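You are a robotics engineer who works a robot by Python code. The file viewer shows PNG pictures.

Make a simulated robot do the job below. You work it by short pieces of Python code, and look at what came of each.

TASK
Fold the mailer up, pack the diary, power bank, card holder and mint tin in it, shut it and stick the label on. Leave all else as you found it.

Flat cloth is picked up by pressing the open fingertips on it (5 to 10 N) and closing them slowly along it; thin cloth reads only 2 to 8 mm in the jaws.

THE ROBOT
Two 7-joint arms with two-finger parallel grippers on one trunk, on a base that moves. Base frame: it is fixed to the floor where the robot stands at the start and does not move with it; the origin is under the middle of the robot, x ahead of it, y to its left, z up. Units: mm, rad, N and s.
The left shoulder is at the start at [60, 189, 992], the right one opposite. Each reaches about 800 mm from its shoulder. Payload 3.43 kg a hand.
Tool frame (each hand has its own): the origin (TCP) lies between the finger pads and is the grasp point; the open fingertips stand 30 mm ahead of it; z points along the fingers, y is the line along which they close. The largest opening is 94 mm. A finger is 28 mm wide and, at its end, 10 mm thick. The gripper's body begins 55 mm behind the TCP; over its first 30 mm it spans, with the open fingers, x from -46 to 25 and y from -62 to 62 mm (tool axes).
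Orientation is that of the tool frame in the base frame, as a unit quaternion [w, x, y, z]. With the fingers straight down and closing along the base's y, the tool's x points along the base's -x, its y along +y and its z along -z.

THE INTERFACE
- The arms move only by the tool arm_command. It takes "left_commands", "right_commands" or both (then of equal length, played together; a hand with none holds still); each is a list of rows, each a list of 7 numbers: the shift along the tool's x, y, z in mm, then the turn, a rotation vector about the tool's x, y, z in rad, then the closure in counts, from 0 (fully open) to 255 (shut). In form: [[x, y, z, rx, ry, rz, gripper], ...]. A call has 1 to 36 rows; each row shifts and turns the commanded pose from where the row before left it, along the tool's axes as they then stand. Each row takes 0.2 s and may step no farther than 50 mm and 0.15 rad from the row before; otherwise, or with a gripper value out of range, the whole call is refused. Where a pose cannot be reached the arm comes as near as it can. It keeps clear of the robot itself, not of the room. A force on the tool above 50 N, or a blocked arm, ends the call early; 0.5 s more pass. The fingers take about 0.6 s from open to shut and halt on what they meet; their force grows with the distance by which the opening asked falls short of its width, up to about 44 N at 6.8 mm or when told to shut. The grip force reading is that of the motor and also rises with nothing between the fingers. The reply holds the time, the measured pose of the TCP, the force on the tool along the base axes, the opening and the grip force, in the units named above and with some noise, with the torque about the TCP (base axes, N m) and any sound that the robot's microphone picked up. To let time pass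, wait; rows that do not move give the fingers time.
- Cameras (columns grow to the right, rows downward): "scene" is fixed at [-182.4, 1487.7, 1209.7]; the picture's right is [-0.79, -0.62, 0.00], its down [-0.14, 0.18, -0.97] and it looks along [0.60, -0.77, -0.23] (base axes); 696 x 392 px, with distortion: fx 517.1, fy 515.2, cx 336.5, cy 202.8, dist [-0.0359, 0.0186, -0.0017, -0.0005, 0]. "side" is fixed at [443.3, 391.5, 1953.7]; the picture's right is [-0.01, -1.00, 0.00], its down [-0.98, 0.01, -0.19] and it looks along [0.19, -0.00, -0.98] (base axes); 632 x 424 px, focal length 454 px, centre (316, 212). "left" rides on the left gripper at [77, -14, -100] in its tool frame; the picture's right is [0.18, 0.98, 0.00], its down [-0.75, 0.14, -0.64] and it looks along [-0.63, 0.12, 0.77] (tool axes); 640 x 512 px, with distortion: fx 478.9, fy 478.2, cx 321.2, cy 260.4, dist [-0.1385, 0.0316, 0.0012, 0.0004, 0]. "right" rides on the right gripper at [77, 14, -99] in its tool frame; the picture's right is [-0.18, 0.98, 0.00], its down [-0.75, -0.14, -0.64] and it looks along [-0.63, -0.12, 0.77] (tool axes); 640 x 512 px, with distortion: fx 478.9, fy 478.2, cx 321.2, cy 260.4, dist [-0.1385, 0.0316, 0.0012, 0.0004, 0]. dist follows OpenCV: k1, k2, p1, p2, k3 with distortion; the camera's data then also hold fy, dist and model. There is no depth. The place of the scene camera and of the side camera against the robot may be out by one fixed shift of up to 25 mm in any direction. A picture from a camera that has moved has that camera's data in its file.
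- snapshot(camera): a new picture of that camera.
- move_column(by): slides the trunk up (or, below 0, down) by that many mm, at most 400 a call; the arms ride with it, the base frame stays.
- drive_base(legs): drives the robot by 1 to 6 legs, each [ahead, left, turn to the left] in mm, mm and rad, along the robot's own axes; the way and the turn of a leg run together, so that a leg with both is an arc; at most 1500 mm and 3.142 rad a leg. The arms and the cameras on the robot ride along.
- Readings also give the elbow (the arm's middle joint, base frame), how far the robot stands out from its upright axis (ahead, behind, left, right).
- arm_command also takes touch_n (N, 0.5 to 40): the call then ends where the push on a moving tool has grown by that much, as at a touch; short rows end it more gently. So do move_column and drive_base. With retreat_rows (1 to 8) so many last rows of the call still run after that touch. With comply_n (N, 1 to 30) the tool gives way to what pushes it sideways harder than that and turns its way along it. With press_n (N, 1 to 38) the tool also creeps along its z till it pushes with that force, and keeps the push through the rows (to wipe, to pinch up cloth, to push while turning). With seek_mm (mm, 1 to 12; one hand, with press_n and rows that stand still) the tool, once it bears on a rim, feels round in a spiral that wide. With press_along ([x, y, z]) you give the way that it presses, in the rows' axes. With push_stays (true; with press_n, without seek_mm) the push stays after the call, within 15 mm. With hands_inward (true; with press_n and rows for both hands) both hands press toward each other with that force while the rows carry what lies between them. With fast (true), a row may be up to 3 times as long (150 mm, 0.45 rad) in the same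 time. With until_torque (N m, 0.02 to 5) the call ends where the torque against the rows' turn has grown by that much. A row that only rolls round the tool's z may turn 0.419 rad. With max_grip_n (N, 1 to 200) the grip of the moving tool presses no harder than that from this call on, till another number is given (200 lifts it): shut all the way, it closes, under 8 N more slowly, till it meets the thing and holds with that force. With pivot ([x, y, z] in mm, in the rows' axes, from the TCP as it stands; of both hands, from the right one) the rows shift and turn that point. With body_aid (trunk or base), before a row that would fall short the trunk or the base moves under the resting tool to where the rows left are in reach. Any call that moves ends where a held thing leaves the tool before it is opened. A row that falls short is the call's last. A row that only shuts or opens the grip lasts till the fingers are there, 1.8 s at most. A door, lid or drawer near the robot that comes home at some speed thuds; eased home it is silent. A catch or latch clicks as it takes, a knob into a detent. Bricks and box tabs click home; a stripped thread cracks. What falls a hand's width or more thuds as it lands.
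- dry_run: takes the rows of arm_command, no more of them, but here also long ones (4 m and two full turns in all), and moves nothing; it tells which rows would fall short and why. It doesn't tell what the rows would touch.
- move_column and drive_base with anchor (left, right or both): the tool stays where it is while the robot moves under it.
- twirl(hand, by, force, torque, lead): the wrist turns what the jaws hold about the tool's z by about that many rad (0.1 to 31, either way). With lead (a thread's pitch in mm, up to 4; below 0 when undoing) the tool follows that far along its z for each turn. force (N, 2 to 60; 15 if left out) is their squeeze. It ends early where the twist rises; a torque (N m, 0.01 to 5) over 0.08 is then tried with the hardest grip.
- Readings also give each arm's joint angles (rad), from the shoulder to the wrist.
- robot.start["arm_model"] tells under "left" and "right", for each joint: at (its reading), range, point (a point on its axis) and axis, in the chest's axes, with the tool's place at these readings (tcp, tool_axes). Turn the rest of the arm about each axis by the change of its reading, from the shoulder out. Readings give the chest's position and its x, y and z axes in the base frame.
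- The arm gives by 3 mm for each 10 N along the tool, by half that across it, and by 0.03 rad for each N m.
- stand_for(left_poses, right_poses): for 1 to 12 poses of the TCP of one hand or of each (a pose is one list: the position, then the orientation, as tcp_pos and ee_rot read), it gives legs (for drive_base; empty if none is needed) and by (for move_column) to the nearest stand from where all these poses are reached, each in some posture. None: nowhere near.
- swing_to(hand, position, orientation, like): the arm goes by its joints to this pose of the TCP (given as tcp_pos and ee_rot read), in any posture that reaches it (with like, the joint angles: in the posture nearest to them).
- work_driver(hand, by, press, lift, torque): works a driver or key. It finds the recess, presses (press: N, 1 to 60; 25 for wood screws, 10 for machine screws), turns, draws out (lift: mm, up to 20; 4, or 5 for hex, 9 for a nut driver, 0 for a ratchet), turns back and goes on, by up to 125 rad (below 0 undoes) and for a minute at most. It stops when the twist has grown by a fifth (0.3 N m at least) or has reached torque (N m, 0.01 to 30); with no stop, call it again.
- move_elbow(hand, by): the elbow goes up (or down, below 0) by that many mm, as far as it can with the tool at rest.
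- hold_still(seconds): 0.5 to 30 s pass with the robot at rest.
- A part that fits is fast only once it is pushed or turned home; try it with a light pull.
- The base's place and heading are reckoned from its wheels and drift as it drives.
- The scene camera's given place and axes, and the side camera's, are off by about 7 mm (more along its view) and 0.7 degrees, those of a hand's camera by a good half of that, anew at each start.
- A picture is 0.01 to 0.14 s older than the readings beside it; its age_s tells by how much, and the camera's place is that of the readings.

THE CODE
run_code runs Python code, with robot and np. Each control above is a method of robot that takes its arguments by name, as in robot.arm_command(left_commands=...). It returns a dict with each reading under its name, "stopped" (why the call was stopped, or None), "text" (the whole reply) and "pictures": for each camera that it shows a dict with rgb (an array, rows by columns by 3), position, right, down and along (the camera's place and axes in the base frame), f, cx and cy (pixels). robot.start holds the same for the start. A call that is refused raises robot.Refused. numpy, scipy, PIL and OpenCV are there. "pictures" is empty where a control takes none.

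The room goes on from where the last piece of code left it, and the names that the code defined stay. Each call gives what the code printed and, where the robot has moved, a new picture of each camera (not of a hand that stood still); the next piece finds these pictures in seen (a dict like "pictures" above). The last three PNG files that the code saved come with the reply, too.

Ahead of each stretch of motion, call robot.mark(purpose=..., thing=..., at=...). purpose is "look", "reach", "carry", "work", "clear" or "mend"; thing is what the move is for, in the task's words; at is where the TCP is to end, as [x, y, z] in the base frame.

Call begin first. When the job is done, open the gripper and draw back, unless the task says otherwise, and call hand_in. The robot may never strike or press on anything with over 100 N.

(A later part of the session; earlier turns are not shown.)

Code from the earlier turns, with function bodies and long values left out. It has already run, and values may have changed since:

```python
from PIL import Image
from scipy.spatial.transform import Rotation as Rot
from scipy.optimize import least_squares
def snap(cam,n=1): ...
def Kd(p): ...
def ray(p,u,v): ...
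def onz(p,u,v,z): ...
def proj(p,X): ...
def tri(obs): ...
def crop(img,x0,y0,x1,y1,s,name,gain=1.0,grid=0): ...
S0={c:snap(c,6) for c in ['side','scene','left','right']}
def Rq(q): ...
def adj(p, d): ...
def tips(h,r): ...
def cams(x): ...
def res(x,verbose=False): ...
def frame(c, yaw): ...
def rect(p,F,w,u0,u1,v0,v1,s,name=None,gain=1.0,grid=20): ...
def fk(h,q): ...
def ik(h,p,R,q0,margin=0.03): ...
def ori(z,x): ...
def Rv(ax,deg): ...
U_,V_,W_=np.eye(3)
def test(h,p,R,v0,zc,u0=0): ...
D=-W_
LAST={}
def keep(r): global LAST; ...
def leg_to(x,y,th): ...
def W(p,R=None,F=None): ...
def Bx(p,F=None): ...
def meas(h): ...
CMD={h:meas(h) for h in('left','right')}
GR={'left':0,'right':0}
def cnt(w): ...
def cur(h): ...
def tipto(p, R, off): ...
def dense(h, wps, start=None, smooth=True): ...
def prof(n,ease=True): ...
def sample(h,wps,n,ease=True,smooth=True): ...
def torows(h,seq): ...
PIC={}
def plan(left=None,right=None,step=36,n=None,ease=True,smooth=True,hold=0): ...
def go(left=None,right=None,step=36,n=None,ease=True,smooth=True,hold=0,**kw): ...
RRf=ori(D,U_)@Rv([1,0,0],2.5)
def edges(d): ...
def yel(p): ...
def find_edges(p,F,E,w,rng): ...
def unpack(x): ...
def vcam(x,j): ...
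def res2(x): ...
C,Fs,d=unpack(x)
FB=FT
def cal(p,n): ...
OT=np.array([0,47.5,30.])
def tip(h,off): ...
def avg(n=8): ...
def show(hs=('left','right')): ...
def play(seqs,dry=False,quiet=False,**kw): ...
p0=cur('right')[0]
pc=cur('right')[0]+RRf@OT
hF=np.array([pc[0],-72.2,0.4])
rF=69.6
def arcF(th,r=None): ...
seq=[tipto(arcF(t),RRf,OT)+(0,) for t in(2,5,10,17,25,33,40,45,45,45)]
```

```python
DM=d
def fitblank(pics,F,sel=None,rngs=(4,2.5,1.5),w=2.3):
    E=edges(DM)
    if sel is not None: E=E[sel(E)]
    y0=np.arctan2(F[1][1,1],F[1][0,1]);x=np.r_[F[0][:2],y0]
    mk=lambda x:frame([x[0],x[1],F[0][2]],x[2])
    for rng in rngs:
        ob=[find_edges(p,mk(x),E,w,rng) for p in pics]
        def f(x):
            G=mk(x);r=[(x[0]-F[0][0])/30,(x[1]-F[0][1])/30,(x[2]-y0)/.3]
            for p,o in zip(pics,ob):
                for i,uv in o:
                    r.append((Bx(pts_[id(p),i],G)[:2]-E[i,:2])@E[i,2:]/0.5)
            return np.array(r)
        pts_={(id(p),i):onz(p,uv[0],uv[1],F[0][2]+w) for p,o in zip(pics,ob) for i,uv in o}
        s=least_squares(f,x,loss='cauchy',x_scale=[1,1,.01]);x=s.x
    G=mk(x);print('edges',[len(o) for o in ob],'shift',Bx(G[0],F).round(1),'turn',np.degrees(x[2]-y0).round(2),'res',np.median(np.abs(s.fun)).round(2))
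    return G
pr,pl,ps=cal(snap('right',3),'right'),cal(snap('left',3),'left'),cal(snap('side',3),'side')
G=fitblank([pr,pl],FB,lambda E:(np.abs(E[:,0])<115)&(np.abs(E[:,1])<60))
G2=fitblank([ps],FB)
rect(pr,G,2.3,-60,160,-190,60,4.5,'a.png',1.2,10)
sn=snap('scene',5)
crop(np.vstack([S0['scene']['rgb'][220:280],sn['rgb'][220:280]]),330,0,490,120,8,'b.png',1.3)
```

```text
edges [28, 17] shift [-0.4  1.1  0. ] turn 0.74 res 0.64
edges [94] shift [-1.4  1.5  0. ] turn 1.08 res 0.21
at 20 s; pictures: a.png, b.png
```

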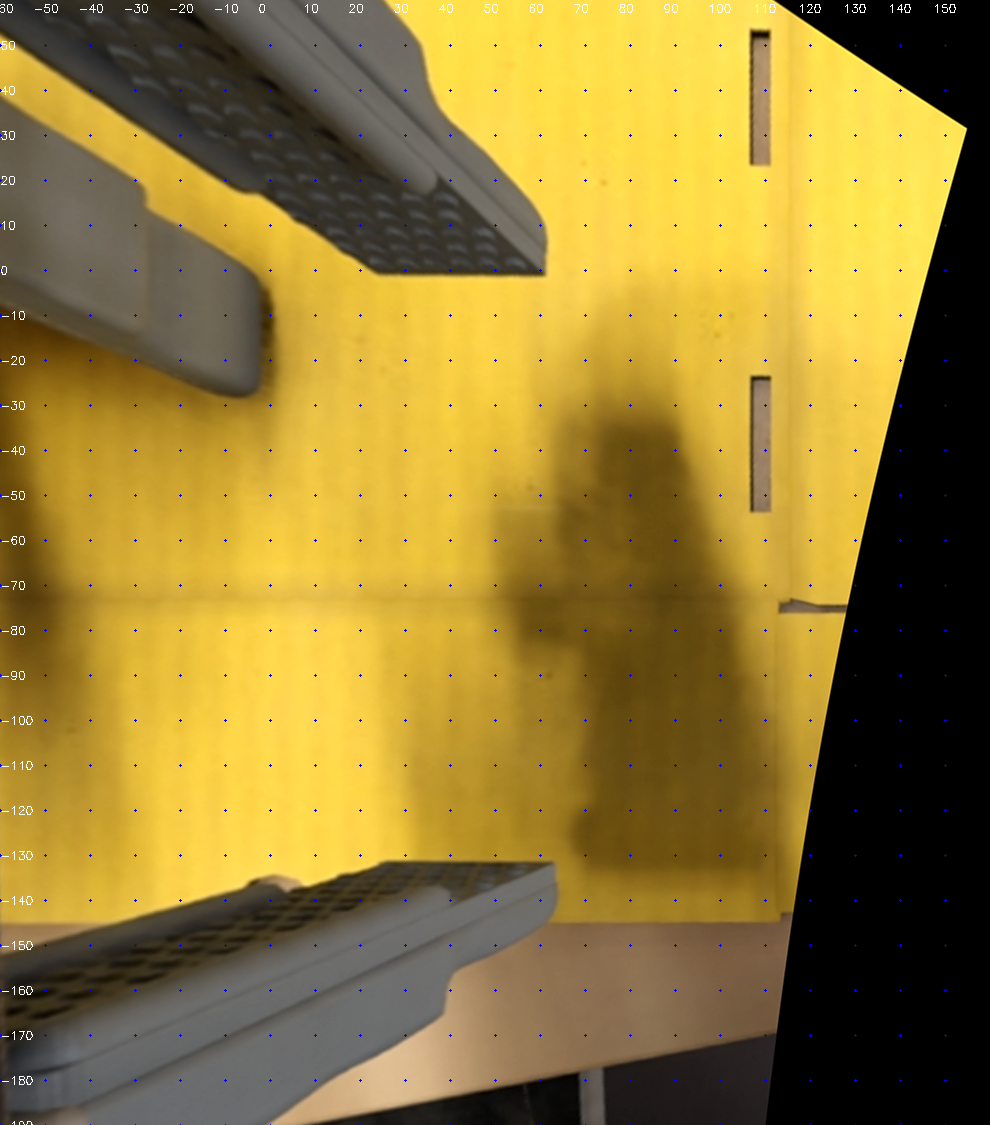

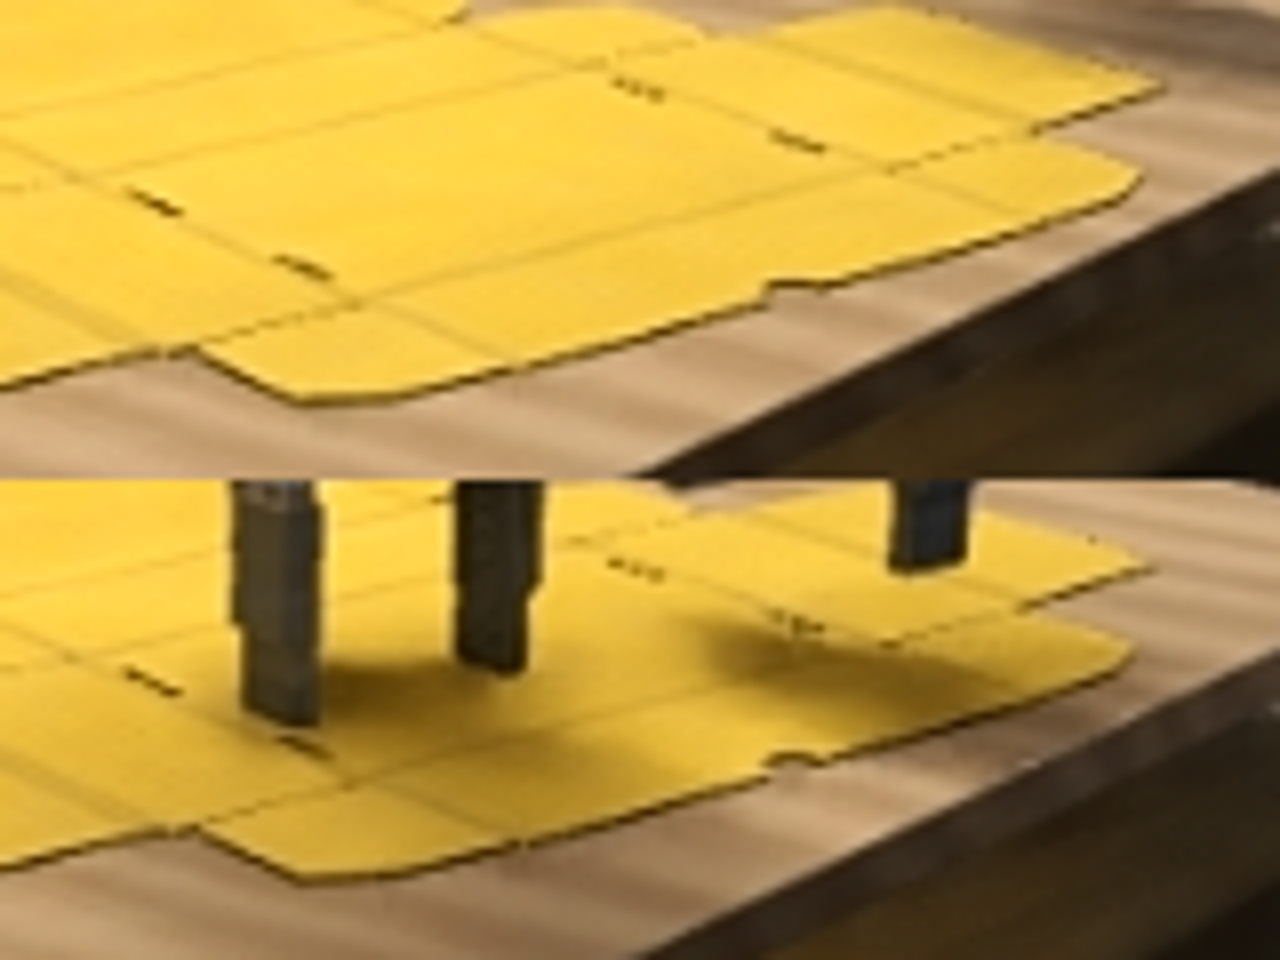

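```python
FB=frame(W([-0.7,1.3,0]),np.arctan2(FB[1][1,1],FB[1][0,1])+np.radians(0.9))
def sync(h,R=None):
    p,Rm=meas(h);CMD[h]=(p,Rm if R is None else R)
sync('right')
robot.mark(purpose='mend',thing='mailer front wall',at=W(tipto([72,-146,0],RRf,OT)[0]).tolist())
r=go([cur('left')],n=2,press_n=33,push_stays=True)
r=go(right=[tipto([72,-147,25],RRf,OT),tipto([72,-149.5,2.5],RRf,OT)],step=20)
print(tip('right',OT));sync('right')
p0,R0=cur('right')
r=go(right=[(p0+[0,0,-6],R0)],n=5,ease=False,touch_n=1.5);print(tip('right',OT))
```

```text
None | time: 20.9
left tcp [-53.5 -13.4  32.5] off [0. 0. 0.] [0. 0. 0.] Fm [-1.3 -2.6 26.8] T [-0.2   0.06  0.17] w 80.0 g 0.0
None | time: 22.7
right tcp [  72.8 -102.4   31.3] off [ 0.8  0.9 -3.2] [ 0.  -0.1 -0.3] F [-0.2  0.5  1.5] T [-0.1   0.04 -0.02] w 94.0 g 0.1
[  72.63424354 -148.56049499   -0.75121492]
stopped in row 2 (right hand): the force on the tool changed by as much as was asked; the commanded pose now lies on the row's line, as far along as the tool got | time: 23.6
right tcp [  73.3 -102.9   32.4] off [0. 0. 0.] [0. 0. 0.] F [ 0.8 -0.4  0.2] T [-0.06  0.02  0.07] w 94.0 g 0.0
[  73.25557121 -149.00020555    0.29221904]
at 24 s; pictures: scene, right, side
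```

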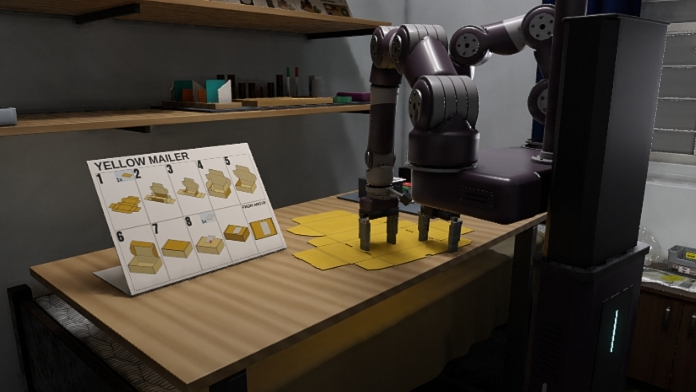

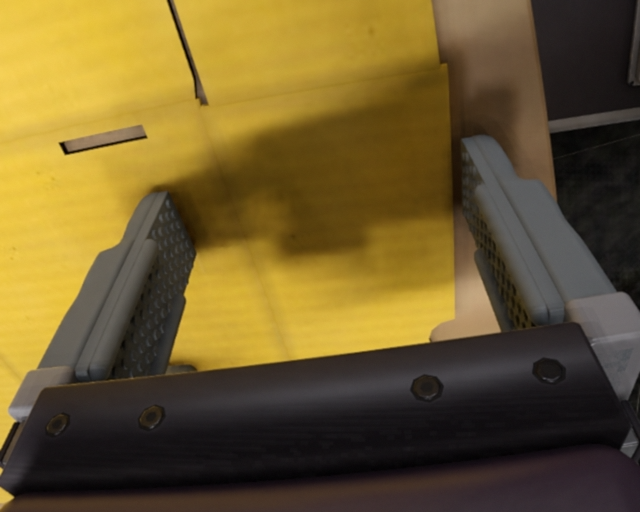

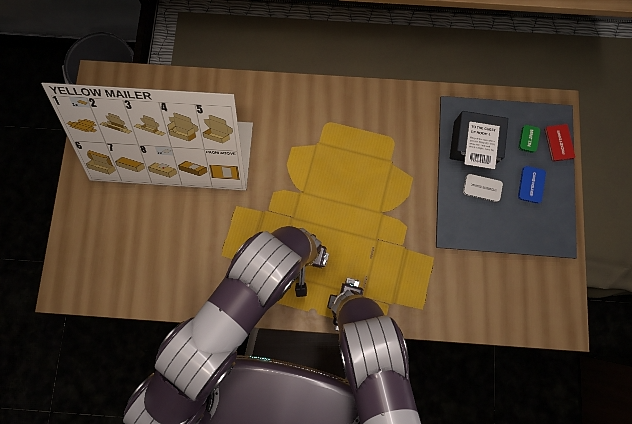

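```python
robot.mark(purpose='work',thing='mailer front wall (fold up)',at=W([73,-85,80]).tolist())
p0,R0=cur('right')
def darc(th,r=72.4):
    t=np.radians(th);return np.array([0,r*(1-np.cos(t)),r*np.sin(t)])
b=p0+[0,2.5,-0.8]
seq=[(p0+[0,1.5,-0.3],R0,0)]+[(b,R0,0)]*5+[(b+darc(t),R0,0) for t in(3,9,17,26,34,40,40,40)]
al=R0.T@np.array([0,np.cos(.15),-np.sin(.15)])
r=play({'right':seq},press_n=10,press_along=al.tolist(),push_stays=True);show(['left']);print(tip('right',OT))
```

```text
None | time: 26.8
right tcp [ 74.4 -74.3  77.2] off [0. 0. 0.] [0. 0. 0.] Fm [0.1 0.1 0.1] T [-0.04  0.01  0.01] w 94.0 g 0.0
left tcp [-53.3 -12.2  31.5] off [ 0.2  1.2 -1. ] [0.1 0.  0.4] Fm [-3.2 -0.2 33.5] T [-0.19  0.13  0.3 ] w 80.1 g 0.4
[  74.25639739 -120.4923896    45.2385008 ]
at 27 s; pictures: scene, right, side
```

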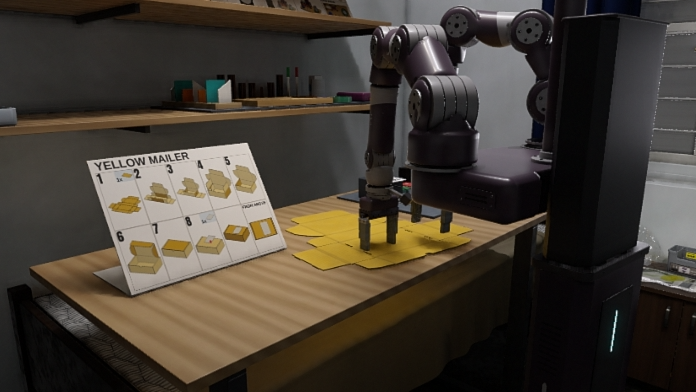

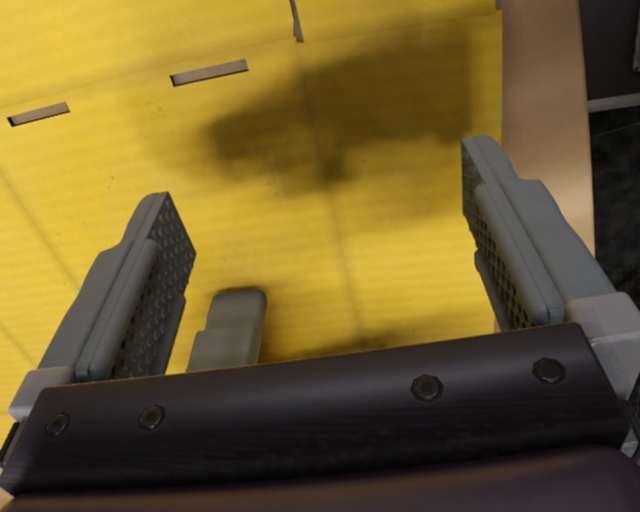

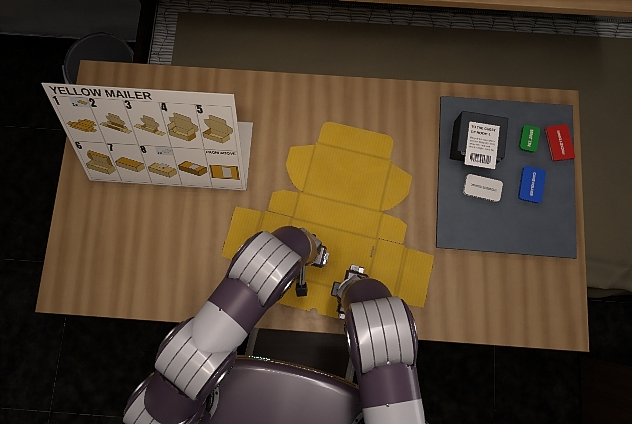

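```python
print(r['text'])
pr,pl,ps=cal(snap('right',3),'right'),cal(snap('left',3),'left'),cal(snap('side',3),'side')
G=fitblank([pr,pl],FB,lambda E:(np.abs(E[:,0])<115)&(np.abs(E[:,1])<60))
G2=fitblank([ps],FB)
rect(pr,G,2.3,-60,160,-190,60,4.5,'a.png',1.2,10)
rect(ps,G2,0,-300,420,-280,380,1.9,'c.png',1.3,20)
sn2=snap('scene',5)
crop(np.vstack([sn['rgb'][220:280],sn2['rgb'][220:280]]),330,0,490,120,8,'b.png',1.3)
```

```text
time: 26.8
left_tcp_pos: [553.0, 446.9, 812.0]
left_ee_rot: [0.003, 0.128, 0.992, 0.0]
left_force: [1.3, 4.0, 33.9]
left_mean force: [0.59, 3.2, 33.46]
left_still pressing with: 33
left_wrist_torque: [0.17, 0.15, 0.3]
left_gripper_width: 80.1
left_grip_force: 0.4
left_joint angles: [-0.438, 0.866, 0.408, 1.712, -0.012, 0.15, 0.417]
left_elbow: [493.6, 494.3, 1280.6]
right_tcp_pos: [460.5, 339.1, 857.7]
right_ee_rot: [0.014, -0.61, 0.792, -0.016]
right_force: [1.0, 0.4, -0.7]
right_mean force: [0.1, -0.17, 0.06]
right_still pressing with: 10
right_wrist_torque: [0.02, 0.04, 0.01]
right_gripper_width: 94.0
right_grip_force: 0.0
right_joint angles: [-0.377, 0.37, 0.876, 1.833, -0.583, 0.028, -0.578]
right_elbow: [400.5, 336.3, 1333.0]
right joints allow a turn about the tool's z of: [3.316, -2.618]
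trunk travel left (down, up): [-736.0, 254.0]
robot x, y, heading: [170.0, 496.6, -0.224]
stands out: [434.0, 243.0, 276.0, 274.0]
chest position: [168.8, 498.4, 1163.5]
chest axes: [[0.975, -0.2223, 0.0006], [0.2223, 0.975, 0.0], [-0.0006, 0.0001, 1.0]]
edges [25, 17] shift [-0.   2.2  0. ] turn 0.71 res 0.69
edges [93] shift [-0.8  1.9  0. ] turn 0.88 res 0.19
at 27 s; pictures: a.png, c.png, b.png
```

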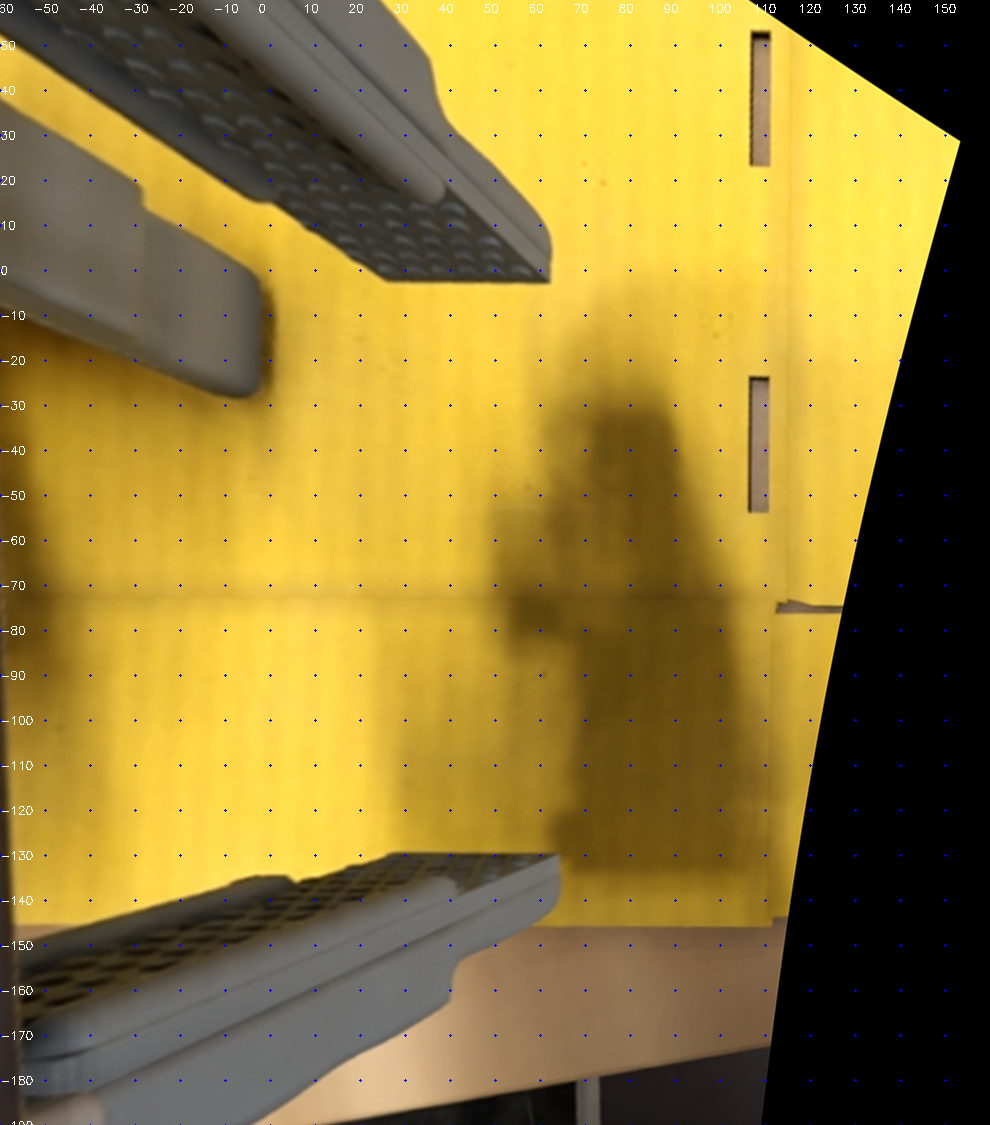

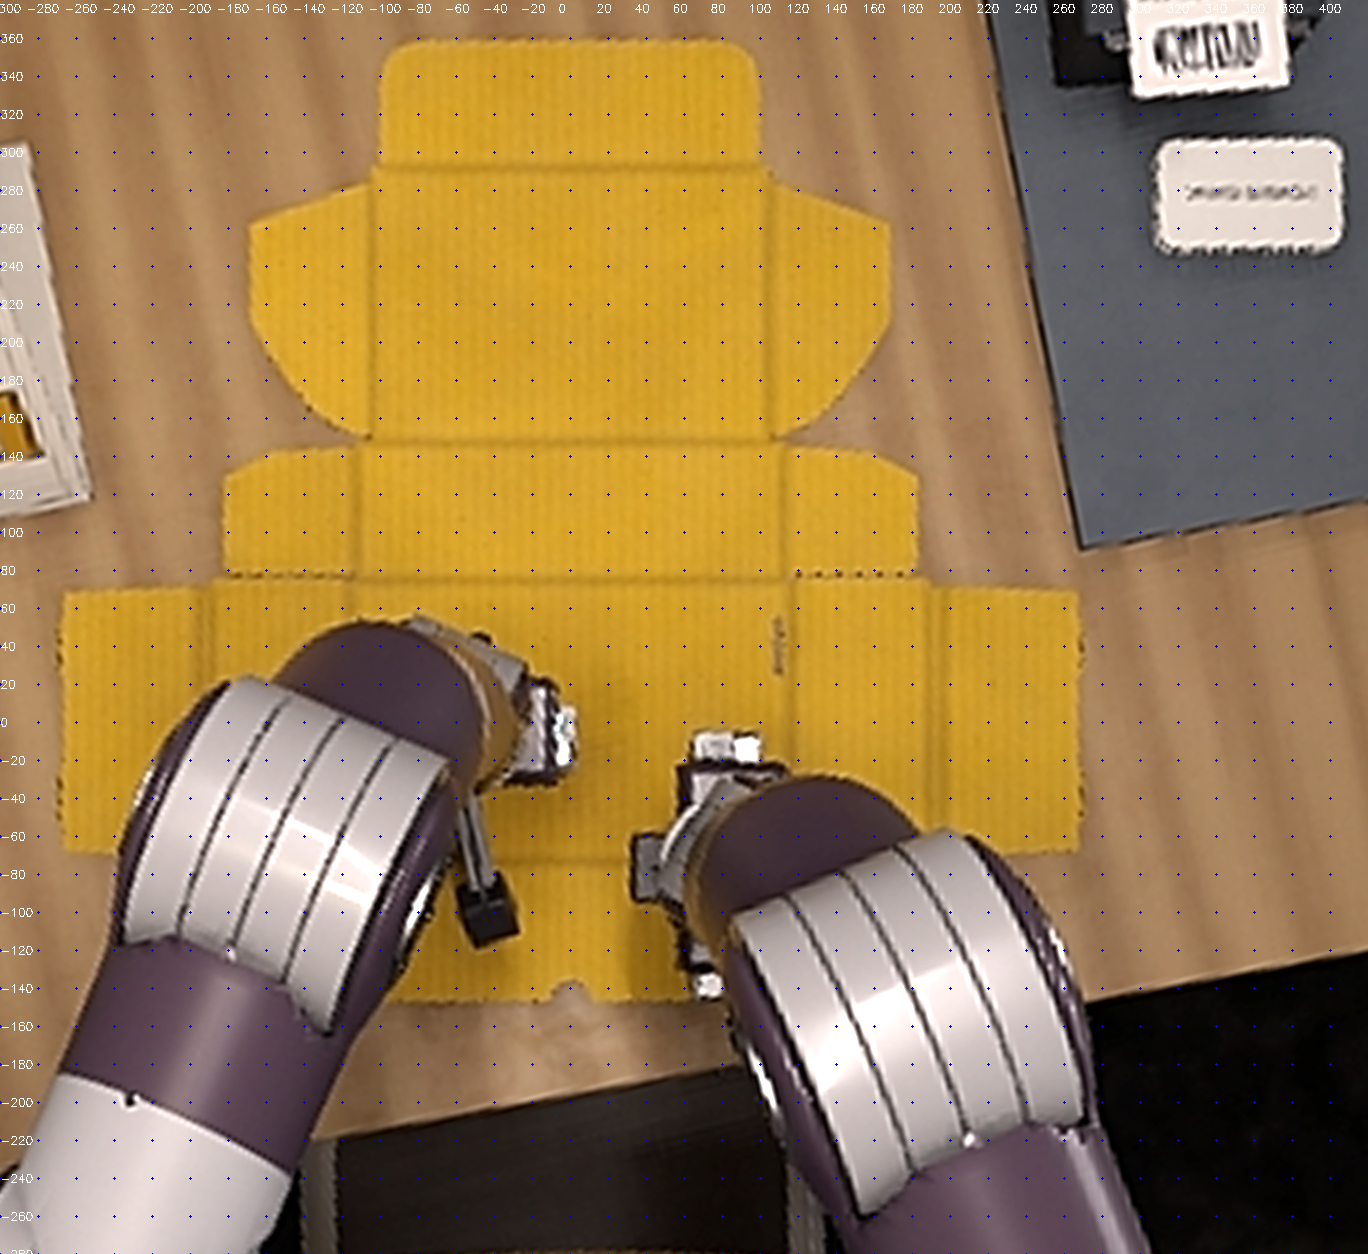

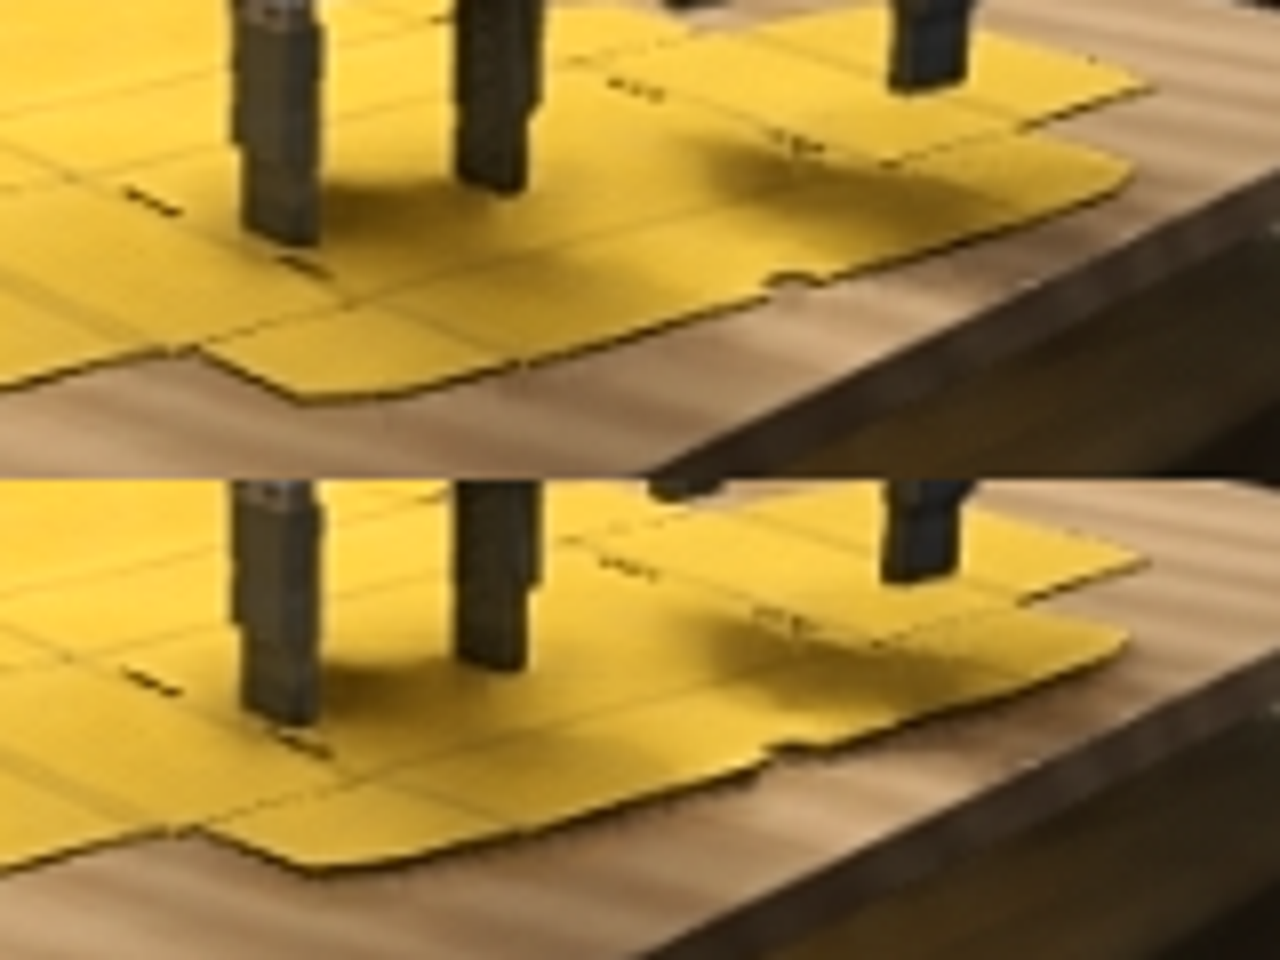

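```python
FB=frame(W([-0.3,2.1,0]),np.arctan2(FB[1][1,1],FB[1][0,1])+np.radians(0.8))
r=keep(robot.hold_still(seconds=0.5));sync('right');print(tip('right',OT))
robot.mark(purpose='mend',thing='mailer front wall',at=W(tipto([72,-146,0],RRf,OT)[0]).tolist())
r=go(right=[tipto([72,-148,25],RRf,OT),tipto([72,-150.5,3],RRf,OT)],step=20)
print(tip('right',OT))
p0,R0=cur('right')
r=go(right=[(p0+[0,0,-6],R0)],n=4,ease=False,touch_n=2);print(tip('right',OT))
PA=cal(snap('right',2),'right')
rect(PA,FB,2.3,-20,160,-190,0,4.5,'a.png',1.2,10)
```

```text
[  73.14522597 -118.36416851   44.03606606]
None | time: 28.4
right tcp [  70.7 -101.4   35.2] off [-1.3  3.   0.2] [ 0.1 -0.  -0.1] F [-0.4 -0.3 -0.3] T [ 0.03  0.01 -0.01] w 94.0 g 0.1
[  70.64369242 -147.43441325    3.09328957]
stopped in row 4 (right hand): the force on the tool changed by as much as was asked; the commanded pose now lies on the row's line, as far along as the tool got | time: 29.6
right tcp [  70.2 -102.4   32.5] off [0. 0. 0.] [0. 0. 0.] F [-0.7 -0.5  1.6] T [-0.09 -0.   -0.08] w 94.0 g 0.0
[  70.32237988 -148.565904      0.52240098]
at 30 s; pictures: scene, right, side, a.png
```

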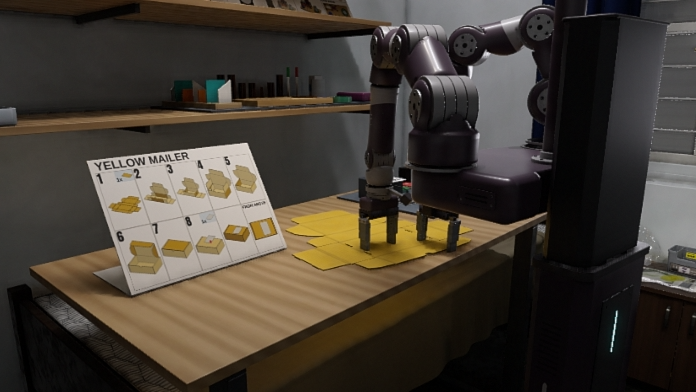

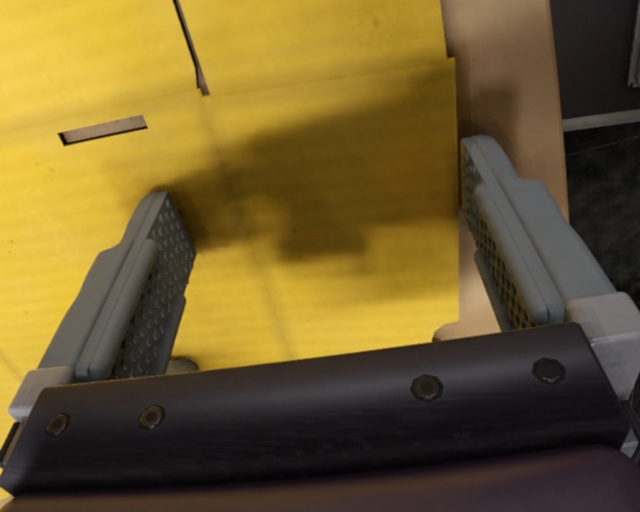

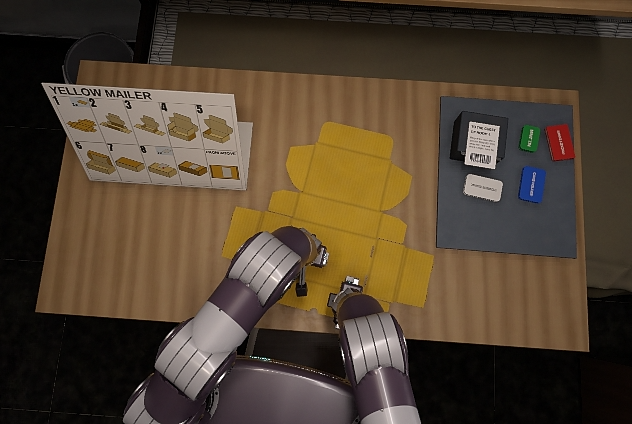

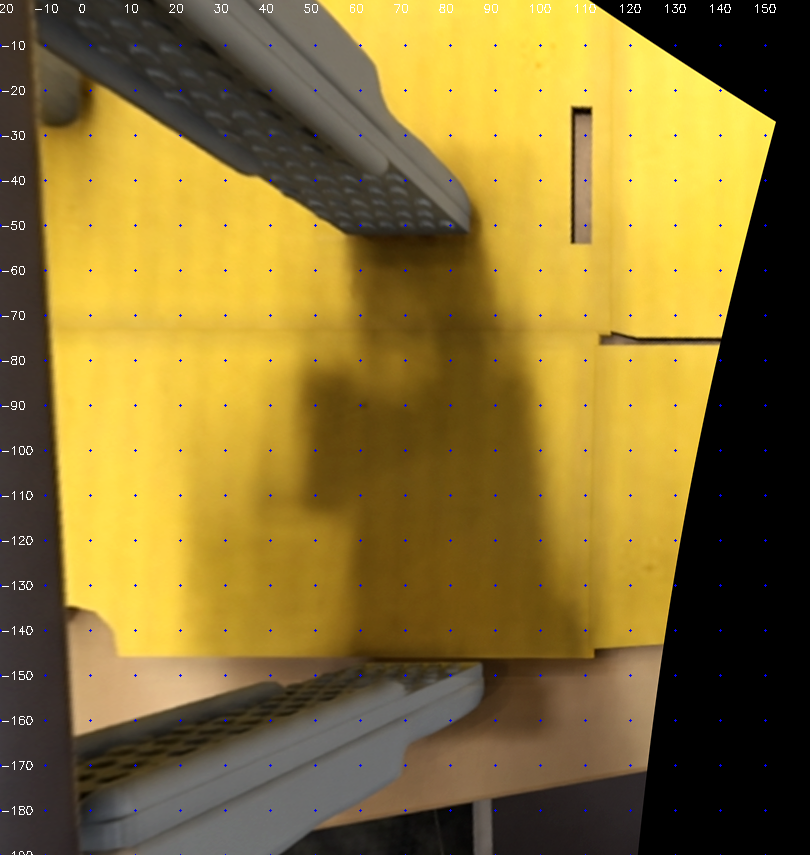

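```python
robot.mark(purpose='work',thing='mailer front wall (fold up)',at=W([70,-90,85]).tolist())
p0,R0=cur('right');t0=p0+R0@OT
b=t0+[0,2.5,0.2]
seq=[tipto(b,R0,OT)+(0,)]*4
for t,a in zip((3,9,16,23,30,35,35,35),(1,4,8,12,15,17,17,17)):
    seq.append(tipto(b+darc(t+4)-darc(4),R0@Rv([1,0,0],a),OT)+(0,))
r=play({'right':seq},press_n=6,press_along=[0,-1,0],push_stays=True);show(['left']);print(tip('right',OT))
```

```text
None | time: 32.4
right tcp [ 71.  -96.9  83. ] off [0. 0. 0.] [0. 0. 0.] Fm [ 0.  -0.9 -0.3] T [-0.01 -0.01  0.02] w 94.0 g 0.0
left tcp [-53.  -13.4  31.5] off [ 0.5  1.4 -1. ] [ 0.2 -0.1  0.5] Fm [-2.8  1.2 32.6] T [-0.2   0.13  0.35] w 80.1 g 0.7
[  71.12604932 -131.94682487   39.08822893]
at 32 s; pictures: scene, right, side
```

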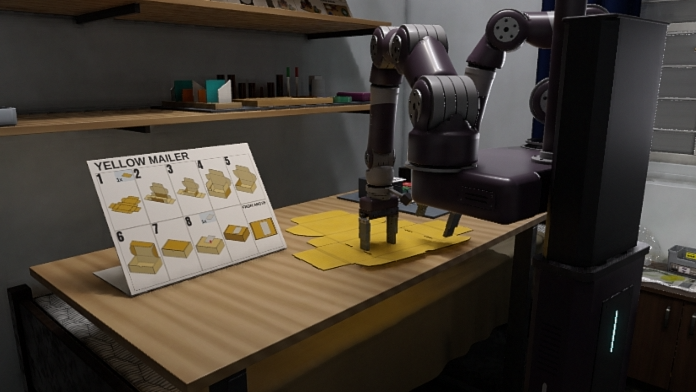

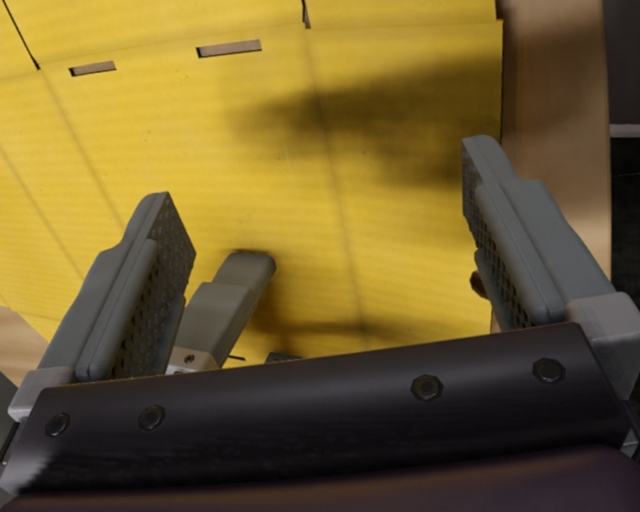

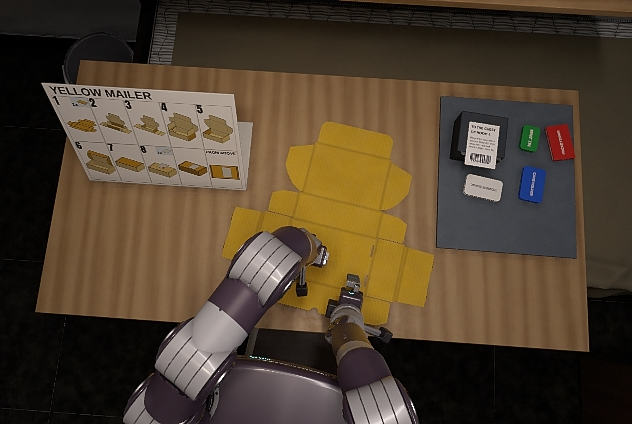

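```python
print(r['text'])
pr,pl,ps=cal(snap('right',3),'right'),cal(snap('left',3),'left'),cal(snap('side',3),'side')
G=fitblank([pr,pl],FB,lambda E:(np.abs(E[:,0])<115)&(np.abs(E[:,1])<60))
G2=fitblank([ps],FB,lambda E:E[:,1]>-75)
rect(pr,G,2.3,-60,160,-190,60,4.5,'a.png',1.2,10)
sn3=snap('scene',5)
crop(np.vstack([sn2['rgb'][210:280],sn3['rgb'][210:280]]),330,0,490,140,8,'b.png',1.3)
def hinge_angle(p,uv,h0,ax,e0,F=None):
    # panel point h0+e0 turned about ax through h0: best angle for pixel uv
    th=np.arange(-30,200,0.25);X=[W(np.array(h0,float)+Rv(ax,t)@np.array(e0,float),F=F) for t in th]
    e=np.linalg.norm(proj(p,X)-uv,axis=1);k=e.argmin();return th[k],e[k].round(1)
print(hinge_angle(pr,(502,20),[113.6,-73.6,2.3],-U_,[0,-72.4,0],G))
```

```text
time: 32.4
left_tcp_pos: [553.1, 446.6, 812.0]
left_ee_rot: [0.004, 0.127, 0.992, -0.001]
left_force: [2.1, 2.9, 33.2]
left_mean force: [1.89, 2.44, 32.59]
left_still pressing with: 33
left_wrist_torque: [0.17, 0.16, 0.35]
left_gripper_width: 80.1
left_grip_force: 0.7
left_joint angles: [-0.438, 0.867, 0.408, 1.71, -0.014, 0.15, 0.421]
left_elbow: [489.9, 493.3, 1280.7]
right_tcp_pos: [442.2, 346.3, 863.5]
right_ee_rot: [0.103, -0.609, 0.776, -0.131]
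right_force: [0.8, -0.3, -0.2]
right_mean force: [-0.87, 0.19, -0.3]
right_still pressing with: 6
right_wrist_torque: [-0.01, 0.01, 0.02]
right_gripper_width: 94.0
right_grip_force: 0.0
right_joint angles: [-0.541, -0.326, 1.674, 1.588, -2.0, 0.192, 0.969]
right_elbow: [291.3, 334.0, 1318.4]
right joints allow a turn about the tool's z of: [1.92, -4.712]
trunk travel left (down, up): [-736.0, 254.0]
robot x, y, heading: [169.9, 496.6, -0.224]
stands out: [434.0, 243.0, 276.0, 288.0]
chest position: [168.4, 498.3, 1163.5]
chest axes: [[0.975, -0.2223, 0.001], [0.2223, 0.975, 0.0002], [-0.001, 0.0001, 1.0]]
edges [18, 16] shift [0.7 0.9 0. ] turn 0.25 res 0.23
edges [97] shift [-0.3  0.4  0. ] turn 0.37 res 0.21
(np.float64(12.0), np.float64(3.0))
at 32 s; pictures: a.png, b.png
```

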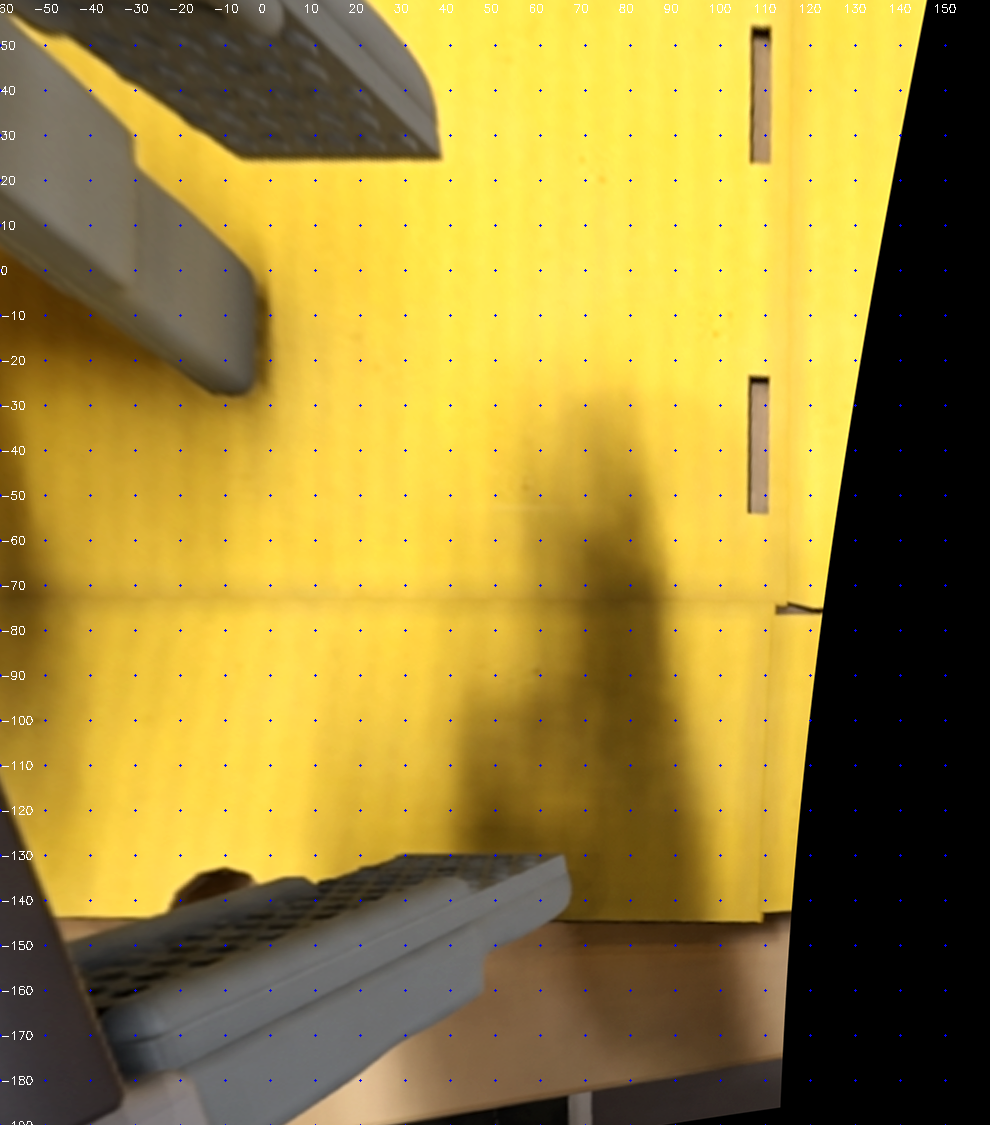

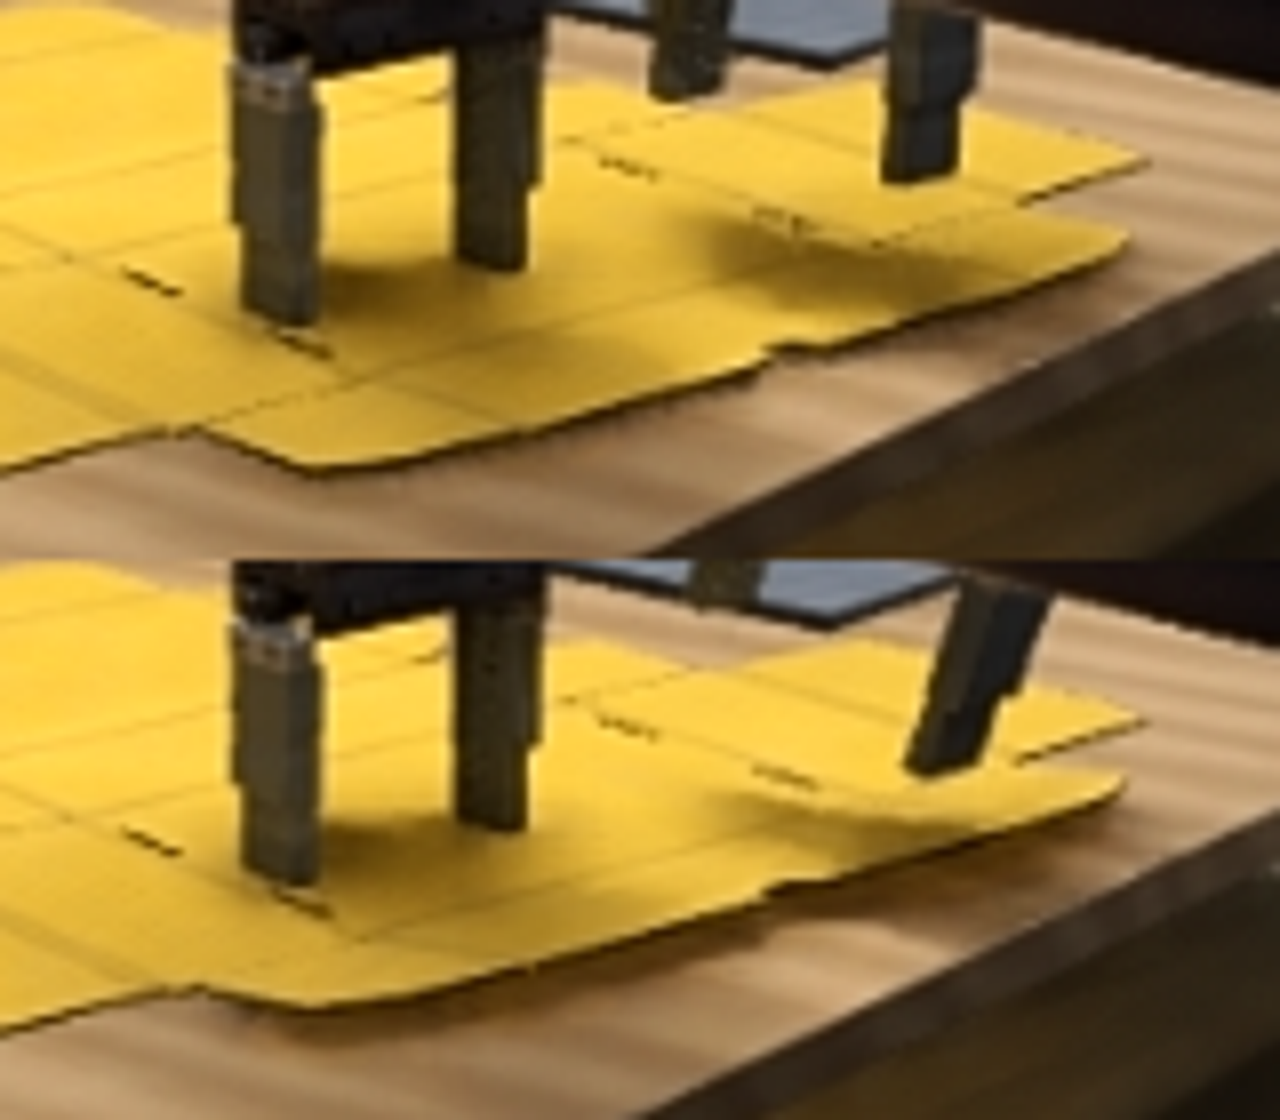

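```python
FB=frame(W([0.3,0.7,0]),np.arctan2(FB[1][1,1],FB[1][0,1])+np.radians(0.3))
sync('right')
for a in(20,25,30,35):
    Ra=ori(D,U_)@Rv([1,0,0],a)
    print(a);go(right=[tipto([72,-152,30],Ra,OT),tipto([72,-152,6],Ra,OT)],dry=True)
```

```text
20
dry 2 every row is in reach
25
dry 2 right hand would fall short: row 1, 2 (row 1: the arm would meet the robot's body; short by 5.0 mm and 0.017 rad; the last pose is in reach with the trunk moved by -100.0 mm; with body_aid the robot looks for a place from which the rows are in reach)
30
dry 3 right hand would fall short: row 2, 3 (row 2: the arm would meet the robot's body; short by 9.0 mm and 0.087 rad; the last pose is in reach with the trunk moved by -150.0 mm; with body_aid the robot looks for a place from which the rows are in reach)
35
dry 3 right hand would fall short: row 1, 2, 3 (row 1: the arm would meet the robot's body; short by 4.0 mm and 0.017 rad; the last pose is in reach with the trunk moved by -150.0 mm; with body_aid the robot looks for a place from which the rows are in reach)
at 32 s; pictures: scene, side
```

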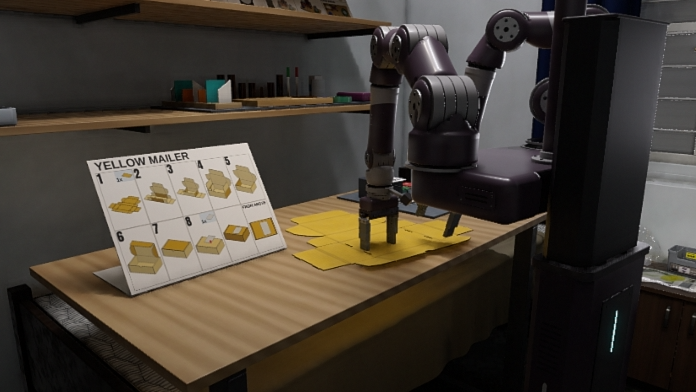

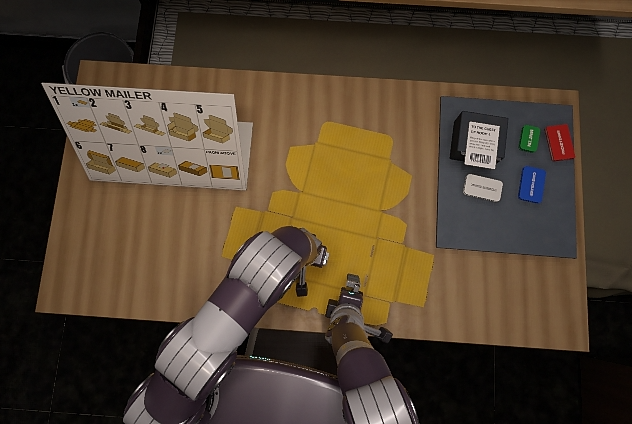

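```python
def RA(a): return ori(D,U_)@Rv([1,0,0],a)
def padF(th,a,s,pre):
    # tip pose so that the wall's outer corner lies on the pad, s mm above the tip
    t=np.radians(th);r_=72.4-pre
    c=np.array([72,-73.6-r_*np.cos(t)-2.3*np.sin(t),2.3+r_*np.sin(t)-2.3*np.cos(t)])
    return tipto(c,RA(a),OT-[0,0,s])+(0,)
robot.mark(purpose='mend',thing='mailer front wall',at=W(padF(11.5,20,10,0)[0]).tolist())
s1=sample('right',[tipto([72,-149,30],RA(20),OT),tipto([72,-151,15],RA(20),OT),tipto([72,-146,5.5],RA(20),OT)],5)
r=play({'right':s1});print(tip('right',OT))
robot.mark(purpose='work',thing='mailer front wall (fold up)',at=W(padF(70,26,17,0)[0]).tolist())
s2=[padF(11.5,20,10,1),padF(13,20,10,2.8),padF(18,21,10.5,3),padF(26,23,11,3),padF(35,26,12,3),padF(45,28,14,2.5),padF(55,28,16,2),padF(65,26,17,1),padF(70,22,17,0)]
s2+=[s2[-1]]*3
r=play({'right':s2});print(tip('right',OT));show(['left'])
```

```text
None | time: 33.7
right tcp [  72.6 -114.    50.9] off [ 0.6 -2.4  1. ] [-0.1 -0.1 -0.2] F [-0.1  0.3  0.3] T [-0.01  0.02 -0.02] w 94.0 g 0.0
[  72.49976208 -148.49304273    6.57554804]
None | time: 36.2
right tcp [ 73.5 -64.3  99.7] off [ 1.5 -2.9  0.3] [-0.1 -0.1  0.1] Fm [ 1.4 -3.2 -0.6] T [-0.11 -0.05  0.06] w 94.0 g 0.7
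[ 73.64515985 -97.15318569  54.15813388]
left tcp [-53.7 -14.1  31.6] off [ 0.2  1.1 -0.9] [ 0.2 -0.1  0.6] Fm [-3.2  1.  33.6] T [-0.13  0.1   0.41] w 80.0 g 0.3
at 36 s; pictures: scene, right, side
```

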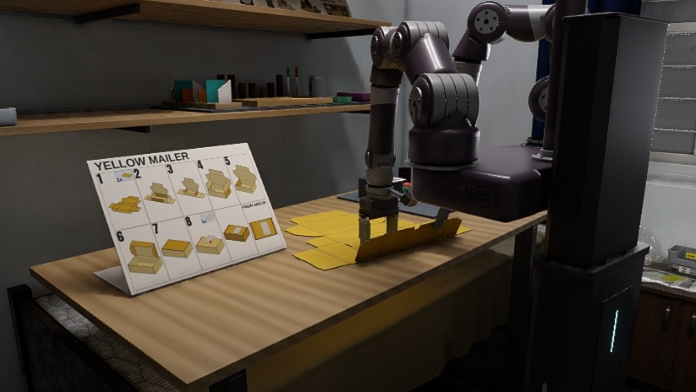

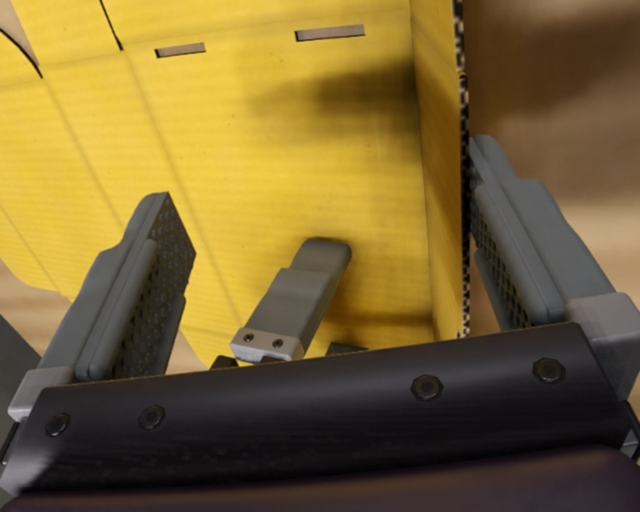

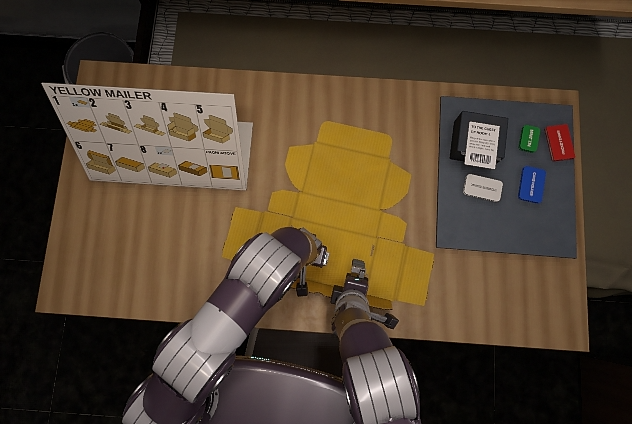

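```python
def tipF(th,a,r_=57,dv=2.5):
    t=np.radians(th)
    c=np.array([72,-73.6-r_*np.cos(t)-2.3*np.sin(t)+dv,2.3+r_*np.sin(t)-2.3*np.cos(t)])
    return tipto(c,RA(a),OT)+(0,)
robot.mark(purpose='work',thing='mailer front wall (fold up)',at=W(tipF(114,12)[0]).tolist())
s=[tipF(76,21,56),tipF(86,19),tipF(97,16),tipF(107,14),tipF(114,12),tipF(114,12),tipF(114,12),tipF(114,12)]
r=play({'right':s});print(tip('right',OT))
pa=cal(snap('right',2),'right');Image.fromarray(pa['rgb']).save('a.png')
s=[tipF(108,12),tipF(96,11,59),tipF(84,10,62),tipF(78,10,66)]
r=play({'right':s});print(tip('right',OT))
```

```text
None | time: 37.9
right tcp [ 73.2 -12.   94.4] off [ 1.2 -2.2 -0.1] [-0.1 -0.1  0.3] Fm [ 1.8 -2.9  1. ] T [-0.15 -0.05  0.08] w 94.0 g 0.6
[ 73.44748626 -52.26345068  55.24769136]
None | time: 39.1
right tcp [ 73.4 -48.4 106. ] off [ 1.4 -2.9  1.9] [ 0.4 -0.   0.1] F [ 0.4 -1.6 -0.4] T [-0.04  0.01  0.  ] w 94.0 g 0.0
[ 73.4616348  -89.70322883  67.96362134]
at 39 s; pictures: scene, right, side, a.png
```

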